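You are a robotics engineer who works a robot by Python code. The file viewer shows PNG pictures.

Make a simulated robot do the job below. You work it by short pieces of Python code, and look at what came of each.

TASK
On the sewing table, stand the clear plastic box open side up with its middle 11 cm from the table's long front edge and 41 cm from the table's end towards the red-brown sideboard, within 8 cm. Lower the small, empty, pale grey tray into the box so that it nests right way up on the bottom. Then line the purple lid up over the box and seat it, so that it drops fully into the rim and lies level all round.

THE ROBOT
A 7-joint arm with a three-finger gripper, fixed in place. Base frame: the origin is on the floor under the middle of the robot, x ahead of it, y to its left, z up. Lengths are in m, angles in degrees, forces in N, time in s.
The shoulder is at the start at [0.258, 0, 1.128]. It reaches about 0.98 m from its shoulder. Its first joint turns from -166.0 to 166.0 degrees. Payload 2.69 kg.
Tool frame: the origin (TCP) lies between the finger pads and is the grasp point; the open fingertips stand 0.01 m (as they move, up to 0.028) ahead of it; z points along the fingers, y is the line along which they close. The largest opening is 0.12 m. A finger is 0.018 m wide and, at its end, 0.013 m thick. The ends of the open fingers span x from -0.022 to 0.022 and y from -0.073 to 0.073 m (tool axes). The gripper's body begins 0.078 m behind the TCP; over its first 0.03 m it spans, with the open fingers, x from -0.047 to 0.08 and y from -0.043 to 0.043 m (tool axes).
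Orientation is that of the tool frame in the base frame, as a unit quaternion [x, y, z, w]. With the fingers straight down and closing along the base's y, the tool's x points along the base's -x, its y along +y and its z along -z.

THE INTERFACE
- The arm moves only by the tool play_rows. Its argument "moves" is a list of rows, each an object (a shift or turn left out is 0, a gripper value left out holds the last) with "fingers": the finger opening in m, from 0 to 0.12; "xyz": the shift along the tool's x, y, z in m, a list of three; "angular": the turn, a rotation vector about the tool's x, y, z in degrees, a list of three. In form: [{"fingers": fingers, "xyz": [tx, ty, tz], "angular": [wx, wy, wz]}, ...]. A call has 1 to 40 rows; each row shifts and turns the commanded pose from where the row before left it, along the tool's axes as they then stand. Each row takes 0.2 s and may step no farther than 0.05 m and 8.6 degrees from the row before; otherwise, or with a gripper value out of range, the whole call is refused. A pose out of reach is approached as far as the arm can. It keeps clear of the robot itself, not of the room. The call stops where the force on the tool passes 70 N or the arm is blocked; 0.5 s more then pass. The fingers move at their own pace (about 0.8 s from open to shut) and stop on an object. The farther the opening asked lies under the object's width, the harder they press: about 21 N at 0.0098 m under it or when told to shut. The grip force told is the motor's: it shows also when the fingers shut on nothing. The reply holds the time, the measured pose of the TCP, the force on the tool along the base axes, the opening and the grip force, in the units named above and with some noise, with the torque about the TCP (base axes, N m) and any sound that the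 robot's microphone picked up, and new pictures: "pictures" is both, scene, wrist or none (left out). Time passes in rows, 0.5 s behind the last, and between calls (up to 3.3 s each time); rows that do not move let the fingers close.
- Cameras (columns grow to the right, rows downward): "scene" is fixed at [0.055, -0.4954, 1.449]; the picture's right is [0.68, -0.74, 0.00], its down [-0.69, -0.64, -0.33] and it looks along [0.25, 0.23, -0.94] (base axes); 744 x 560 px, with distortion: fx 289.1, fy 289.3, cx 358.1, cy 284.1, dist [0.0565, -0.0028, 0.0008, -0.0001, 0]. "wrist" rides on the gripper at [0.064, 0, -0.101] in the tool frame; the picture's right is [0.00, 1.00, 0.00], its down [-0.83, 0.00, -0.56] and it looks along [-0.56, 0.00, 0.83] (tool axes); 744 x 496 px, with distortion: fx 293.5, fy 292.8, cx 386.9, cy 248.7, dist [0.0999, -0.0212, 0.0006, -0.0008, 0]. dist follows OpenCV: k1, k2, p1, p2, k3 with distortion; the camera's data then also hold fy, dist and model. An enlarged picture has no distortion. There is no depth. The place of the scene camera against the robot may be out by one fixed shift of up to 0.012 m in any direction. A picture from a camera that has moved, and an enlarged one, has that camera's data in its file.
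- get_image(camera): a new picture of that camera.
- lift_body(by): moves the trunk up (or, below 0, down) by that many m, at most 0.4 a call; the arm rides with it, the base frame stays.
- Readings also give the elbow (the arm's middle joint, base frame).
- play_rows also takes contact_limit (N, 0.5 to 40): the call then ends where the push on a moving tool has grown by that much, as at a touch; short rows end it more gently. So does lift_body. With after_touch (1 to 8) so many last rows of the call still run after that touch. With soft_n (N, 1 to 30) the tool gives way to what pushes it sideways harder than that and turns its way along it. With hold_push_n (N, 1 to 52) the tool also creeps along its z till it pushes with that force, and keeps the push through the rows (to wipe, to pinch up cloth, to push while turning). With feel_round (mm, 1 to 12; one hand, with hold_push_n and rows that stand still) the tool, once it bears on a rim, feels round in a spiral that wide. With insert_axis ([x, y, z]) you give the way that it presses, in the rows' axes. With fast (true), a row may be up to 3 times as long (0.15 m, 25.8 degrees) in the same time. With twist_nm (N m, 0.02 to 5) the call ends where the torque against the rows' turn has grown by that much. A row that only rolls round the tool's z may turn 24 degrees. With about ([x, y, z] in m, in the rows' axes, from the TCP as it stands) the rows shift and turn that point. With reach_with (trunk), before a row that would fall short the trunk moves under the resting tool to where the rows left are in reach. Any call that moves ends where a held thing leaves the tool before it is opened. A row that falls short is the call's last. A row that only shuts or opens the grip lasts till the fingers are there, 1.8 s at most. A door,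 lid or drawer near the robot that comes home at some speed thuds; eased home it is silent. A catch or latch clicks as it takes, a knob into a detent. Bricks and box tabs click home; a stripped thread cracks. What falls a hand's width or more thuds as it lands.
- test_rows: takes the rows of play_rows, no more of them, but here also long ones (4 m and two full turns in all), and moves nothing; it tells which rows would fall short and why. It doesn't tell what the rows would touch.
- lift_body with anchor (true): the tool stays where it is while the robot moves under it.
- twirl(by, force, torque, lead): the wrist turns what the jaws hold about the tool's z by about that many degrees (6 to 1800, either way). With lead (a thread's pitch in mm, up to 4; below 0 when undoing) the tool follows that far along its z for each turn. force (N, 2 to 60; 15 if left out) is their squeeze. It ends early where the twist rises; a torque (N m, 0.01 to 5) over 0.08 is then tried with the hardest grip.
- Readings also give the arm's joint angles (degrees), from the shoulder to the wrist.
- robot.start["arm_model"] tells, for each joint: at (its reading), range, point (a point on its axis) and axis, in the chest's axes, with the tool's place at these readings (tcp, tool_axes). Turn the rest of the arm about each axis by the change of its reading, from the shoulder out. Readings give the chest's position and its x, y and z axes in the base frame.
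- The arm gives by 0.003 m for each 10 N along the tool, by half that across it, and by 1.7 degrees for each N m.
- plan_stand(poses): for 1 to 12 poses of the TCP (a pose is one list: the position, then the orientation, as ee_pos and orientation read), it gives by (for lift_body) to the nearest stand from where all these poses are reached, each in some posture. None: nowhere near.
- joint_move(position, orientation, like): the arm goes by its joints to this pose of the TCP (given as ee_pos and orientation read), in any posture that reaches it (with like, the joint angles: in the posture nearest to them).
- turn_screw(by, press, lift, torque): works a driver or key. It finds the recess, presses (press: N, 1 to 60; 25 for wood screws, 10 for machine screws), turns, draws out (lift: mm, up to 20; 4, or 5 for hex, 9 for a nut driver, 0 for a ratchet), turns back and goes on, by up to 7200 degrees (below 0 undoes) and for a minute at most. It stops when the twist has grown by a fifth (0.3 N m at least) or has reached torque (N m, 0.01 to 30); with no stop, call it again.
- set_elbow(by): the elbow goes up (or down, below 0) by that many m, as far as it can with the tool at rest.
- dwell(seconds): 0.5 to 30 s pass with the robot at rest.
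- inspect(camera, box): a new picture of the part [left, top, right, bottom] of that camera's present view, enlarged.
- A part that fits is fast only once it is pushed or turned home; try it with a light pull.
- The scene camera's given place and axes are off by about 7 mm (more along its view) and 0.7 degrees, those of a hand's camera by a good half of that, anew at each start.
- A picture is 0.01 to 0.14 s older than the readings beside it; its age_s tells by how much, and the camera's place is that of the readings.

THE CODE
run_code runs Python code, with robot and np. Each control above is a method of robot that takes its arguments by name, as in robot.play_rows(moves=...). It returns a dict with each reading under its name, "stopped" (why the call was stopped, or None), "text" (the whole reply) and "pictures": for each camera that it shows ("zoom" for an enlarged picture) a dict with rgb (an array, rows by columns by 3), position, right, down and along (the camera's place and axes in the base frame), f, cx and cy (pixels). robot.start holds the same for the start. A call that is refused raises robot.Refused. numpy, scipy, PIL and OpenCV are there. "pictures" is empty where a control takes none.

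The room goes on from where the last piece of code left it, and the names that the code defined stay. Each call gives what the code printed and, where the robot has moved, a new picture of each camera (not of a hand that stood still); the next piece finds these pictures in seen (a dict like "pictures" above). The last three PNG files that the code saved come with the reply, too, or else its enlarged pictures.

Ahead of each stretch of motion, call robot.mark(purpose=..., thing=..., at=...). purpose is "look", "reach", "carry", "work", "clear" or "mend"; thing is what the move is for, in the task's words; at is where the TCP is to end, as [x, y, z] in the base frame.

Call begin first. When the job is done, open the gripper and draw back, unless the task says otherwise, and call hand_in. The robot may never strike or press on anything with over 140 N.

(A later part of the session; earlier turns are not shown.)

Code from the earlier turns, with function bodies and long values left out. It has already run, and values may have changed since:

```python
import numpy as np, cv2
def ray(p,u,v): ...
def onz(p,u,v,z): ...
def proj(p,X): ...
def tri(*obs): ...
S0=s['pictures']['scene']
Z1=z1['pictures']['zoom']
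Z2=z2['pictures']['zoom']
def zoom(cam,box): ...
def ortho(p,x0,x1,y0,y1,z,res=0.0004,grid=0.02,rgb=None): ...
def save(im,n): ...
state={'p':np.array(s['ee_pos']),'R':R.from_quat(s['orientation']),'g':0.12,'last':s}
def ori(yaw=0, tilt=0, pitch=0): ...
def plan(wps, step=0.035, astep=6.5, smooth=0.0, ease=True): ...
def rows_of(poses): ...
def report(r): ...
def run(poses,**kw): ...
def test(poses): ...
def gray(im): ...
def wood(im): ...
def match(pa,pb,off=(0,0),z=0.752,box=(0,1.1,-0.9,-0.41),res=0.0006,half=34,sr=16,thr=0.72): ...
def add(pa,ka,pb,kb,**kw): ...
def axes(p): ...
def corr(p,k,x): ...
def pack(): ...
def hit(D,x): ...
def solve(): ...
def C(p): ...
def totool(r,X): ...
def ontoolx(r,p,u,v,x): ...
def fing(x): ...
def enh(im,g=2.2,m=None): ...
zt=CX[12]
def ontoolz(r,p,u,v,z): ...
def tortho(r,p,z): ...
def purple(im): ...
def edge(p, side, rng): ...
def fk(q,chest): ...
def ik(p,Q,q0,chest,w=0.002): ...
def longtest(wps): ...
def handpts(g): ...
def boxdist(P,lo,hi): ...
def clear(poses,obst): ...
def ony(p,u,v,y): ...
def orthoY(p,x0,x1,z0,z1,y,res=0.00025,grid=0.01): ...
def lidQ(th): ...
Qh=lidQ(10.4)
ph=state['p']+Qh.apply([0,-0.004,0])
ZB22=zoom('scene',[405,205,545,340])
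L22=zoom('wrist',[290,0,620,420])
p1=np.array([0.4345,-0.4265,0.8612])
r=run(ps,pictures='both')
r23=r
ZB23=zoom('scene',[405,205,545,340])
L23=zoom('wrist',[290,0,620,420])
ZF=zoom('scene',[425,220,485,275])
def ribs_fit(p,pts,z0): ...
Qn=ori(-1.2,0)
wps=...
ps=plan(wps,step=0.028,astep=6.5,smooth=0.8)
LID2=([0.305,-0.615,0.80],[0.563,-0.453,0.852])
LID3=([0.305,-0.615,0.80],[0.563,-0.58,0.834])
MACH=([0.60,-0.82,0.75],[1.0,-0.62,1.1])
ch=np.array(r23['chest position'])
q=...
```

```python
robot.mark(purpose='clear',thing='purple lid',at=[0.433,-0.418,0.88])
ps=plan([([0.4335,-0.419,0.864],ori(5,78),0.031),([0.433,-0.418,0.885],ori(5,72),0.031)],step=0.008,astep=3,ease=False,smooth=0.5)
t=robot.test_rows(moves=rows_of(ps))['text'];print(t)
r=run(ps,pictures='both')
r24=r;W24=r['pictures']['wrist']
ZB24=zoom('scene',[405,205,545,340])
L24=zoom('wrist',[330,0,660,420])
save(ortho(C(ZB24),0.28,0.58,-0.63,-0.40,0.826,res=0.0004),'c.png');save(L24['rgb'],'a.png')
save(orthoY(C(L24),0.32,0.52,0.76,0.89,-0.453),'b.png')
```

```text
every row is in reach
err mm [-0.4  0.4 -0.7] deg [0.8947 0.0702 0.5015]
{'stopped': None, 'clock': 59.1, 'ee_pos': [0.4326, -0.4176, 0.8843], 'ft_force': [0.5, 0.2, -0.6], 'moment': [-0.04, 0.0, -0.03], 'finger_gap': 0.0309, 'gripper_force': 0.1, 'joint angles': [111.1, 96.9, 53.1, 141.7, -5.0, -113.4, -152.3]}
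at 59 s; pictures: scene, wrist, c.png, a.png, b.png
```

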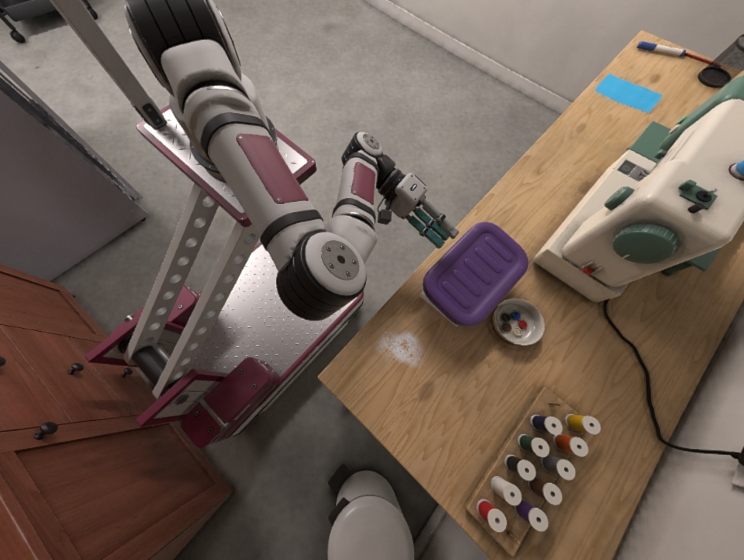

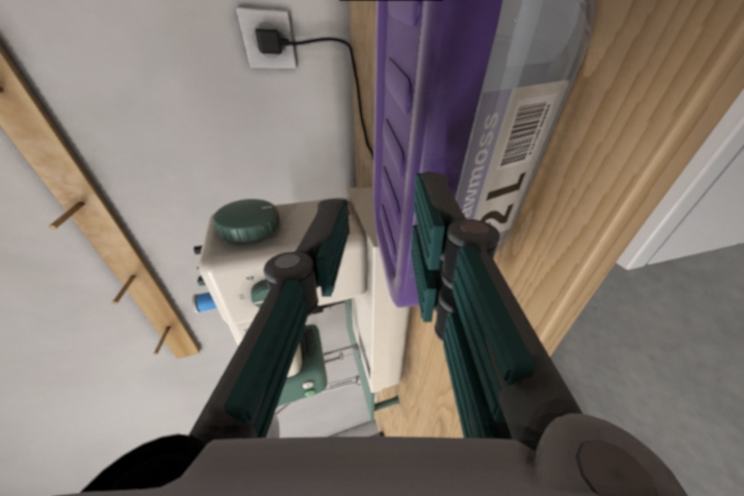

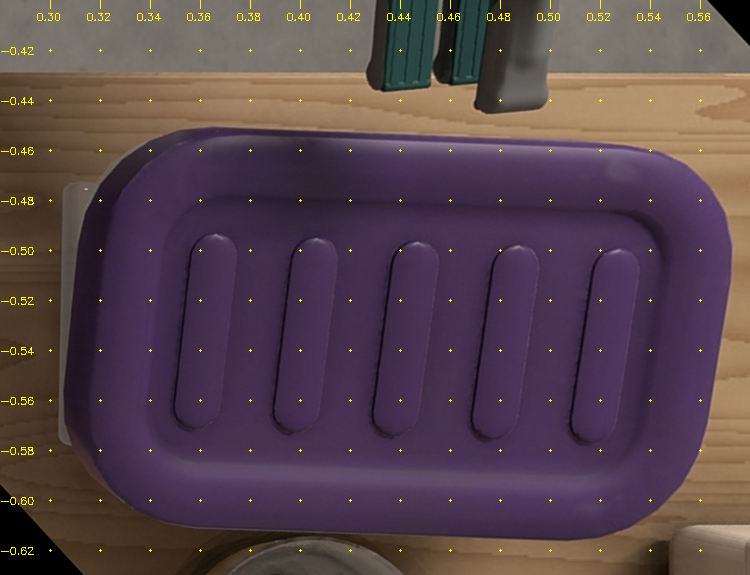

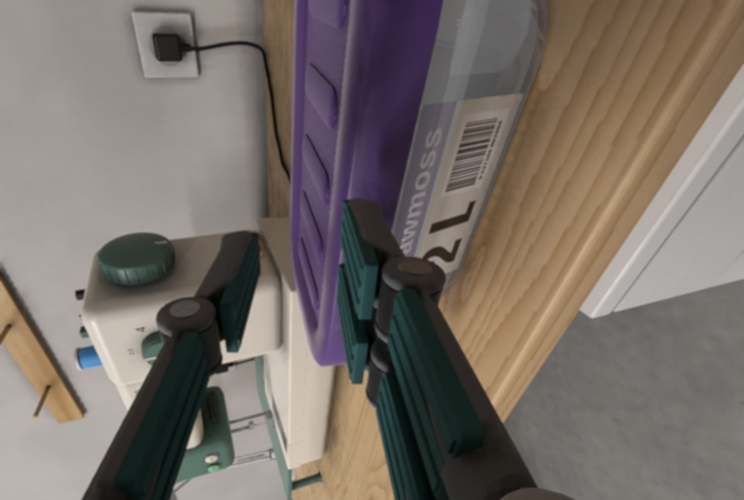

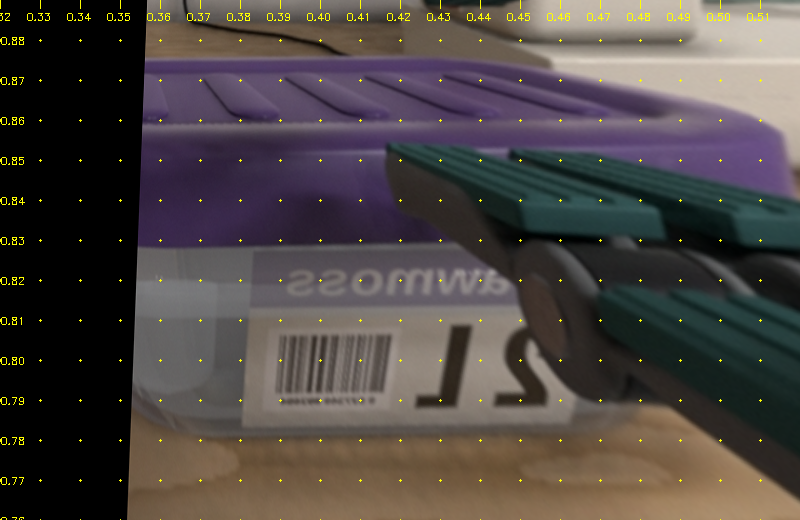

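```python
Qn=ori(-1.2,0)
wps=[([0.433,-0.47,0.915],ori(3,52),0.015),([0.434,-0.60,0.908],ori(0,14),0.003),([0.437,-0.643,0.882],Qn,0.003),([0.437,-0.642,0.858],Qn,0.003)]
ps=plan(wps,step=0.026,astep=6,smooth=0.7)
print(len(ps),clear(ps,[LID2,LID3]))
t=robot.test_rows(moves=rows_of(ps+[(np.array([0.437,-0.64,0.839]),Qn,0.003),(np.array([0.437,-0.62,0.839]),Qn,0.003)]))['text'];print(t)
if 'every row' in t:
    robot.mark(purpose='mend',thing='purple lid',at=[0.437,-0.621,0.84])
    r=run(ps,pictures='both')
    r25=r;W25=r['pictures']['wrist']
    L25=zoom('wrist',[340,0,744,420])
    save(ortho(C(W25),0.34,0.60,-0.66,-0.43,0.822,res=0.0003,grid=0.01),'c.png');save(L25['rgb'],'a.png')
```

```text
15 [[11.4, 137.5], [9.6, 128.0], [19.0, 118.2], [27.2, 108.7], [28.9, 95.2], [27.8, 80.2], [27.0, 66.7], [26.3, 55.8], [25.9, 47.1], [25.6, 43.6], [21.8, 39.8], [12.9, 30.9], [8.5, 21.2], [12.4, 13.3], [12.0, 12.0]]
every row is in reach
err mm [ 0.   0.1 -2.9] deg [0.8045 0.2208 0.3979]
{'stopped': None, 'clock': 65.6, 'ee_pos': [0.437, -0.6419, 0.8551], 'ft_force': [0.3, -0.2, 0.3], 'moment': [-0.01, -0.01, 0.01], 'finger_gap': 0.0027, 'gripper_force': 0.1, 'joint angles': [57.0, 68.9, -36.5, 63.4, 39.7, 60.1, -94.2]}
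at 66 s; pictures: scene, wrist, c.png, a.png
```

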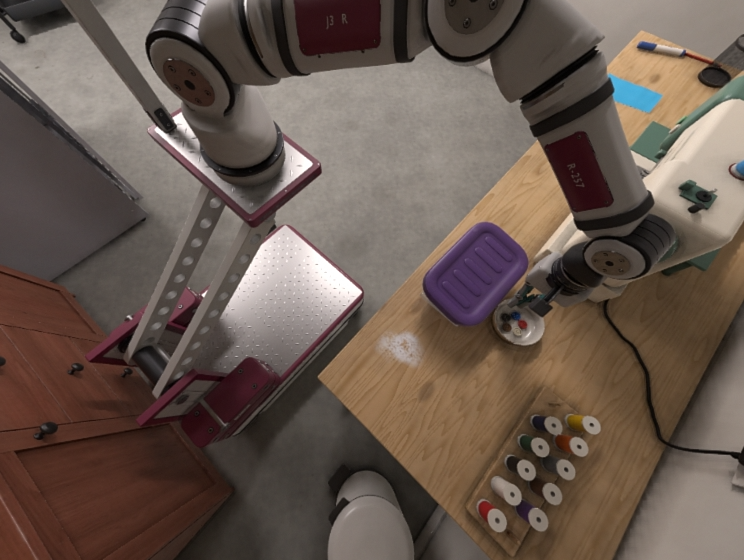

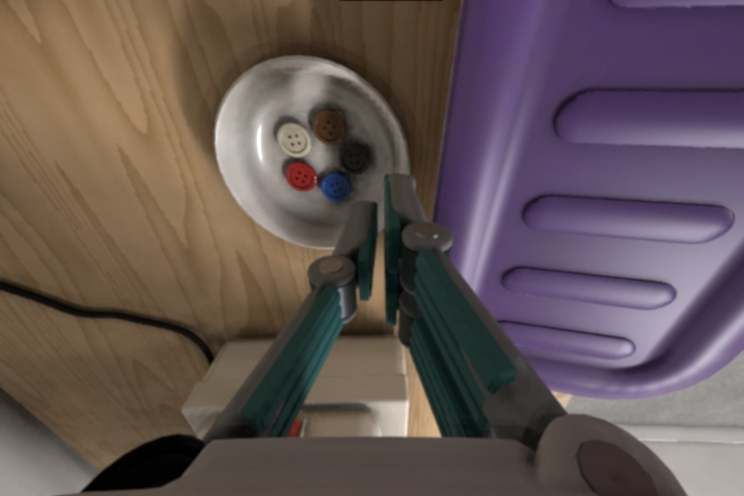

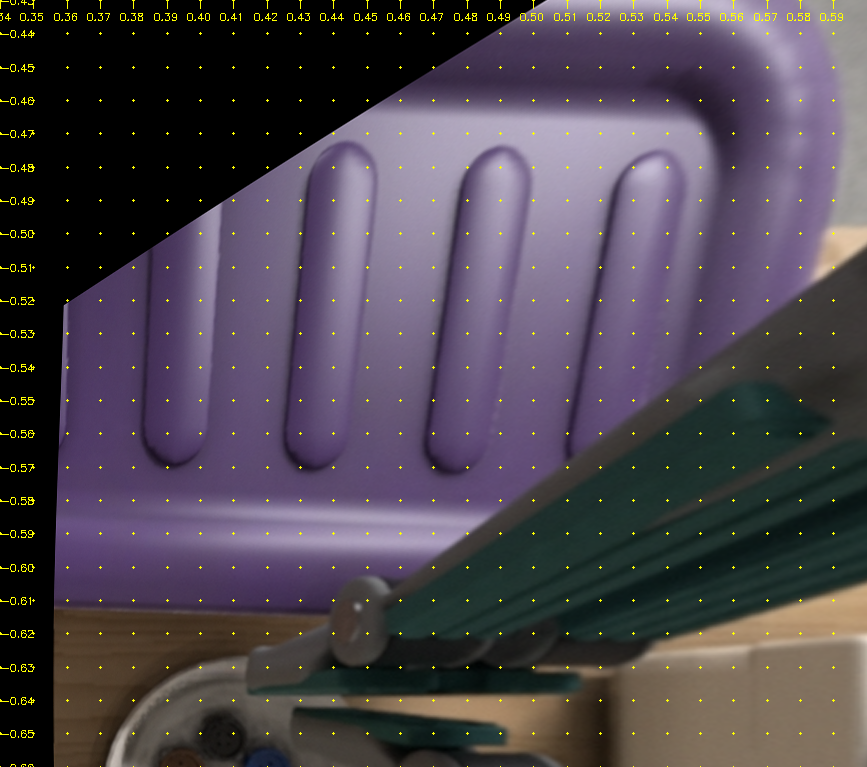

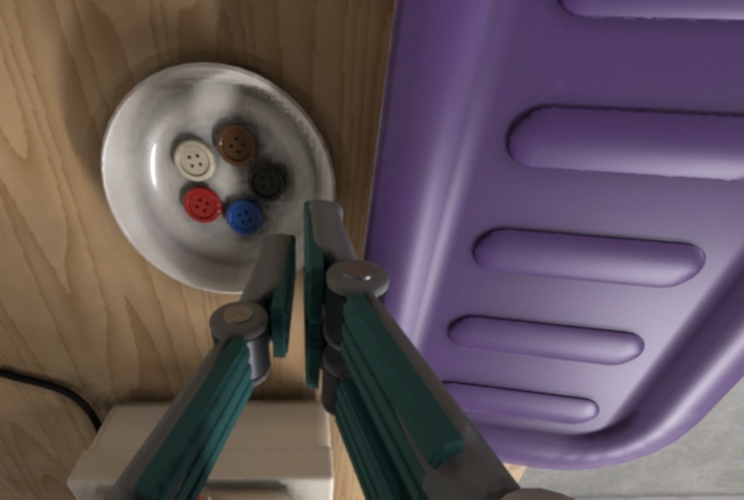

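```python
robot.mark(purpose='mend',thing='purple lid',at=[0.437,-0.621,0.84])
ps=plan([([0.437,-0.636,0.8415],Qn,0.003),([0.437,-0.630,0.841],Qn,0.003)],step=0.007,ease=False)
ps+=[(np.array([0.437,y,0.841]),Qn,0.003) for y in(-0.627,-0.624,-0.621)]
r=run(ps,pictures='both')
r26=r;W26=r['pictures']['wrist']
ZB26=zoom('scene',[405,205,545,340])
save(ortho(C(ZB26),0.28,0.58,-0.63,-0.40,0.826,res=0.0004),'c.png');save(ZB26['rgb'],'a.png')
```

```text
err mm [-1.7 -0.1 -2.4] deg [0.6911 0.3365 0.3979]
{'stopped': None, 'clock': 67.3, 'ee_pos': [0.4353, -0.6211, 0.8386], 'ft_force': [0.4, -1.0, -0.8], 'moment': [-0.04, 0.01, -0.02], 'finger_gap': 0.0027, 'gripper_force': 0.1, 'joint angles': [55.4, 67.5, -35.3, 70.0, 40.4, 55.4, -96.0]}
at 67 s; pictures: scene, wrist, c.png, a.png
```

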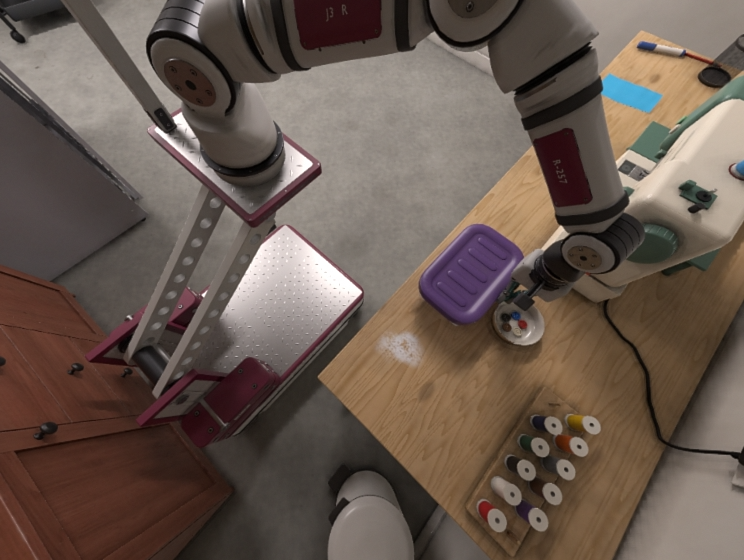

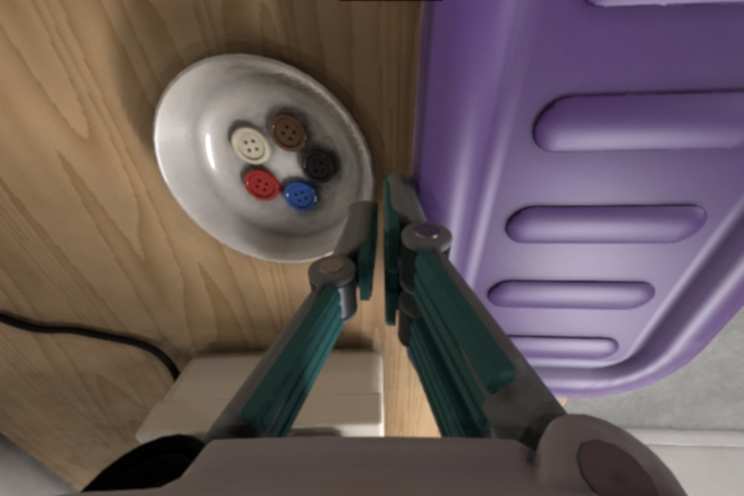

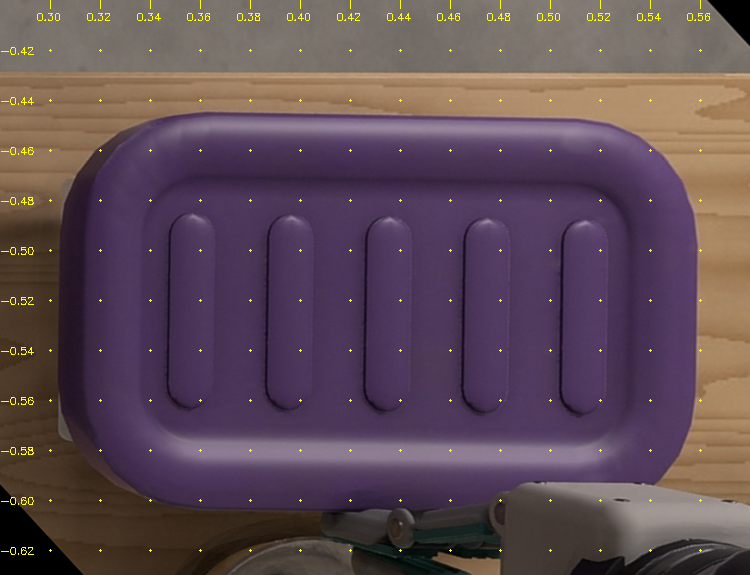

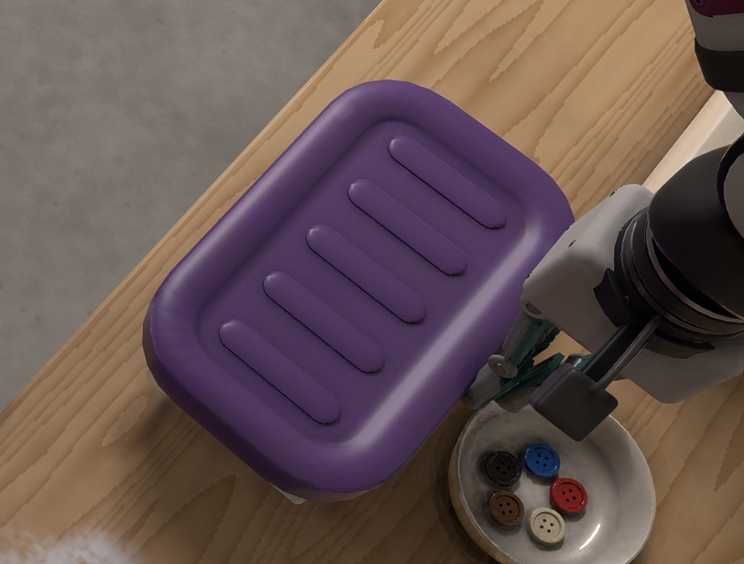

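```python
robot.mark(purpose='work',thing='purple lid',at=[0.434,-0.526,0.857])
ps=plan([([0.437,-0.627,0.873],Qn,0.003),([0.435,-0.545,0.876],Qn,0.003),([0.435,-0.526,0.866],Qn,0.003)],step=0.02,smooth=0.6)
print(clear(ps,[([0.305,-0.606,0.80],[0.56,-0.445,0.832])]))
r=run(ps,pictures='none')
pp=state['p'].copy()
r=robot.play_rows(moves=[{'fingers':0.003}]*6,hold_push_n=20,pictures='both')
print(r['text']);r27=r
state.update(p=np.array(r['ee_pos']),R=Qn)
```

```text
[[1.6], [5.8], [13.2], [14.1], [14.8], [15.5], [14.1], [9.1], [6.1]]
err mm [-0.5 -1.6 -0.2] deg [0.8069 0.4499 0.3979]
{'stopped': None, 'clock': 70.0, 'ee_pos': [0.4345, -0.5276, 0.8658], 'ft_force': [-0.6, 0.4, 0.2], 'moment': [0.02, 0.04, 0.05], 'finger_gap': 0.0027, 'gripper_force': 0.1, 'joint angles': [48.1, 54.8, -34.6, 94.7, 41.1, 44.8, -101.1]}
clock: 71.5
ee_pos: [0.433, -0.5272, 0.8504]
orientation: [0.008, 1.0, 0.006, -0.002]
ft_force: [-1.7, 3.8, 22.1]
mean force: [-0.73, 1.0, 10.44]
moment: [0.09, -0.07, 0.01]
finger_gap: 0.0
gripper_force: 1.2
joint angles: [49.0, 56.1, -33.3, 94.4, 41.8, 43.3, -101.7]
elbow: [0.4647, -0.2764, 1.3235]
joints allow a turn about the tool's z of: [290.0, -150.0]
trunk travel left (down, up): [-0.429, 0.157]
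chest position: [0.2555, 0.0002, 1.1311]
chest axes: [[1.0, 0.0, -0.0003], [0.0, 1.0, 0.0001], [0.0003, -0.0001, 1.0]]
at 72 s; pictures: scene, wrist
```

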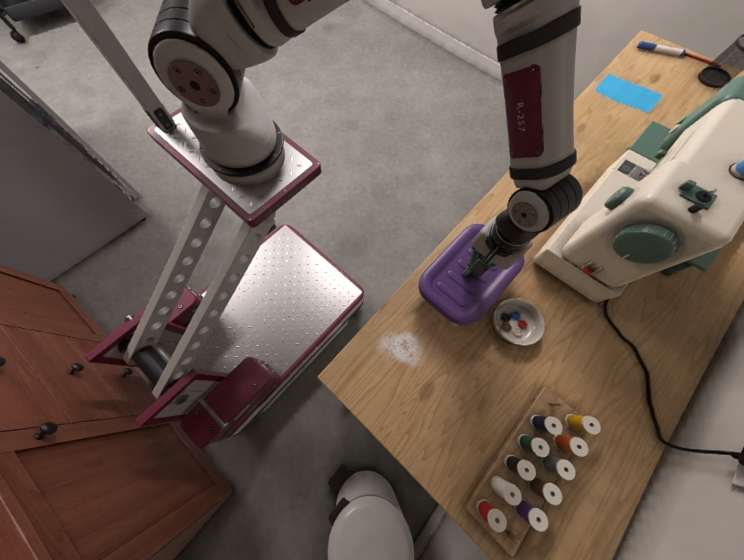

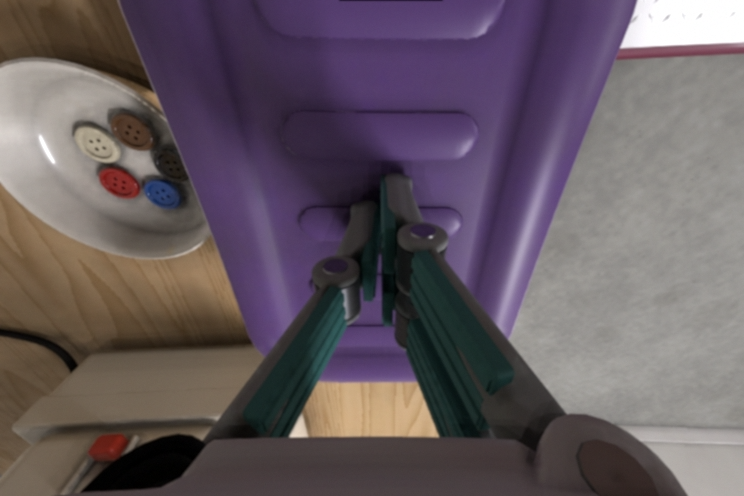

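```python
robot.mark(purpose='clear',thing='purple lid',at=[0.36,-0.40,1.0])
ps=plan([([0.433,-0.525,0.89],Qn,0.02),([0.36,-0.40,1.0],Qn,0.12)],step=0.035,smooth=0.8)
r=run(ps,pictures='both')
r28=r;W28=r['pictures']['wrist']
ZB28=zoom('scene',[405,205,545,340])
L28=zoom('wrist',[90,50,370,300])
save(np.vstack([ortho(C(p),0.28,0.58,-0.62,-0.41,0.825,res=0.0004) for p in (ZB28,L28)]),'c.png');save(ZB28['rgb'],'a.png');save(L28['rgb'],'b.png')
```

```text
err mm [ 0.9 -0.9 -6.4] deg [ 0.6923  0.4511 -0.0605]
{'stopped': None, 'clock': 73.8, 'ee_pos': [0.3609, -0.4009, 0.9936], 'ft_force': [-0.3, -0.4, -0.1], 'moment': [0.01, 0.01, 0.01], 'finger_gap': 0.1201, 'gripper_force': 0.1, 'joint angles': [38.0, 27.7, -45.3, 121.9, 28.8, 42.4, -101.0]}
at 74 s; pictures: scene, wrist, c.png, a.png, b.png
```

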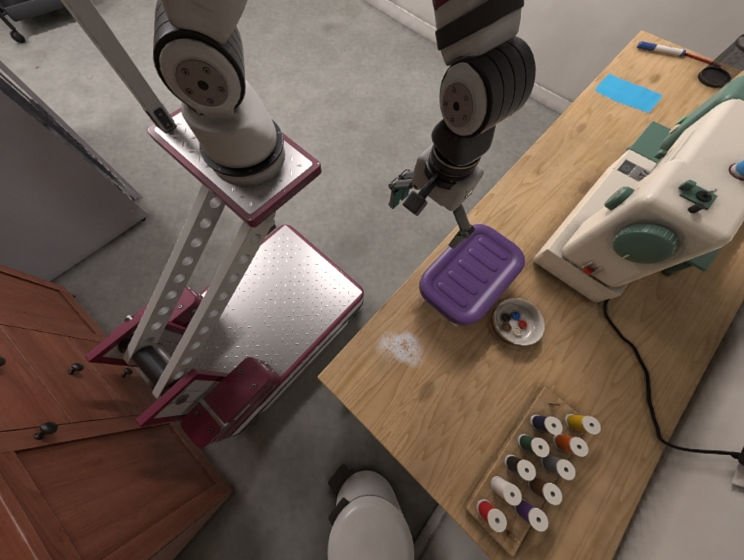

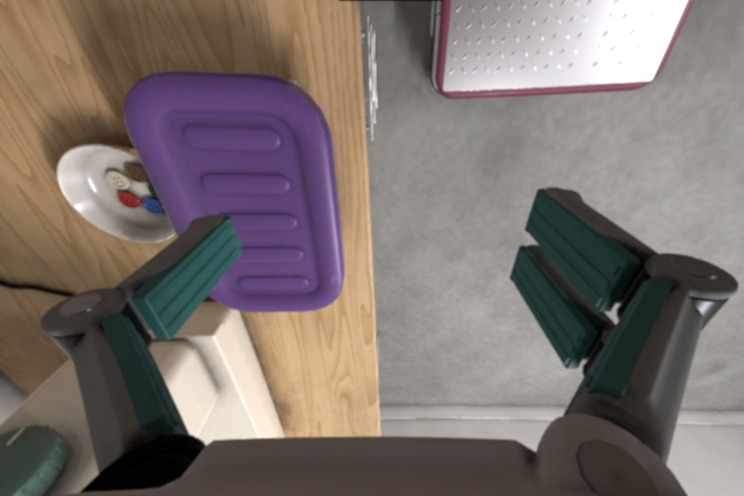

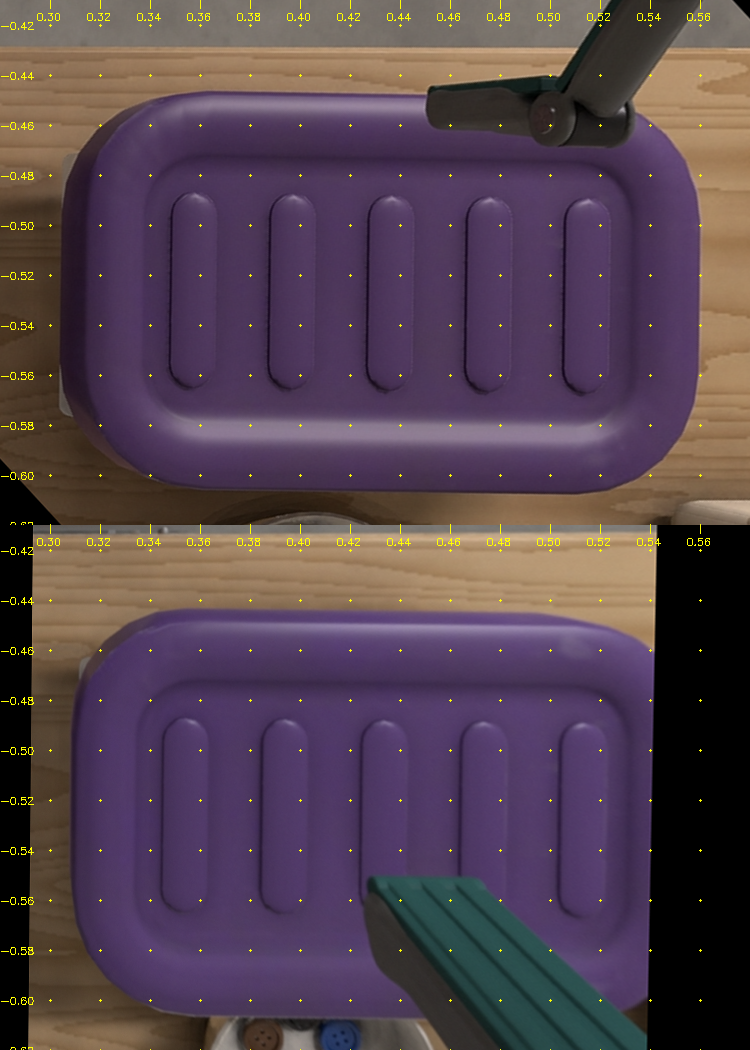

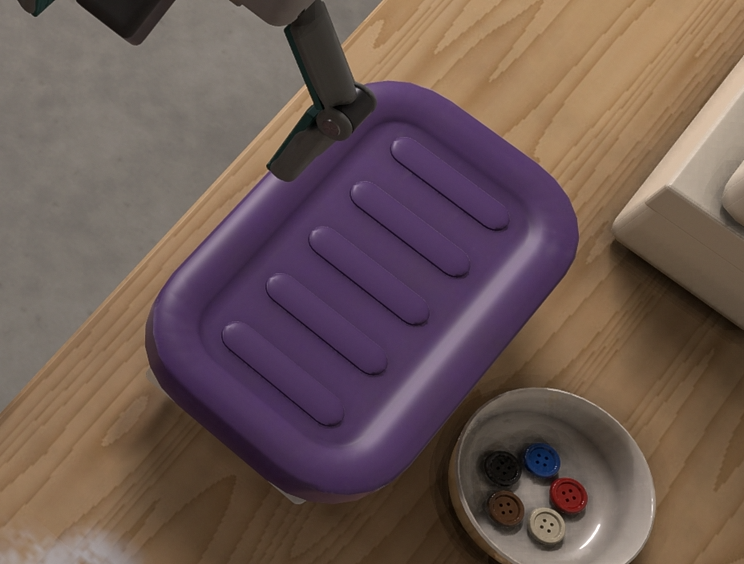

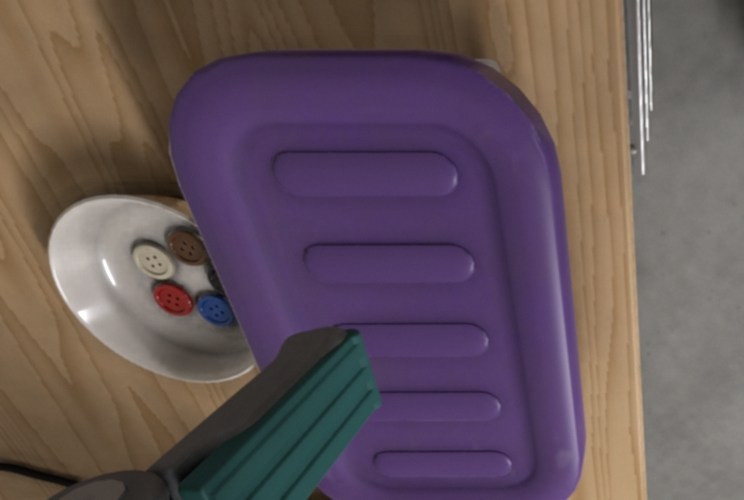

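```python
S28=r28['pictures']['scene']
print('box middle from end %.3f, from front %.3f'%(0.434-onz(C(Z2),200,417,zt)[0], onz(C(Z1),0,443,zt)[1]+0.527))
save(np.hstack([S0['rgb'][:,370:],S28['rgb'][:,370:]]),'a.png')
```

```text
box middle from end 0.412, from front 0.108
at 74 s; pictures: a.png
```

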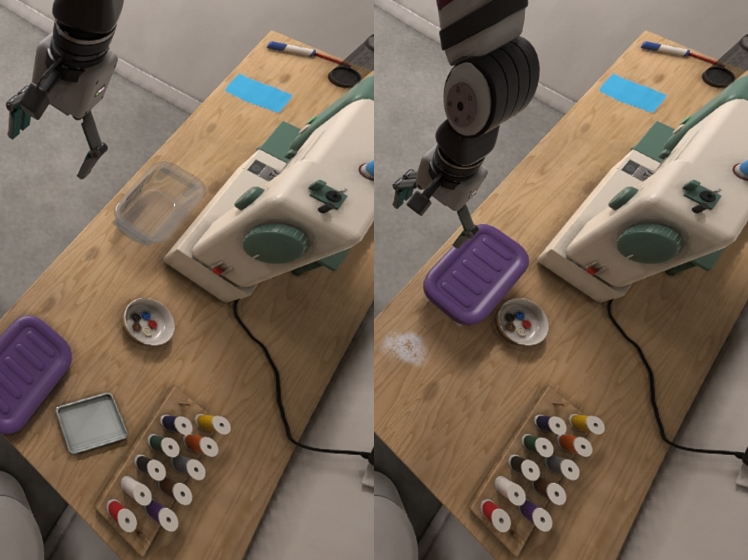

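Request:
hand_in()

```text
Handed in.
```

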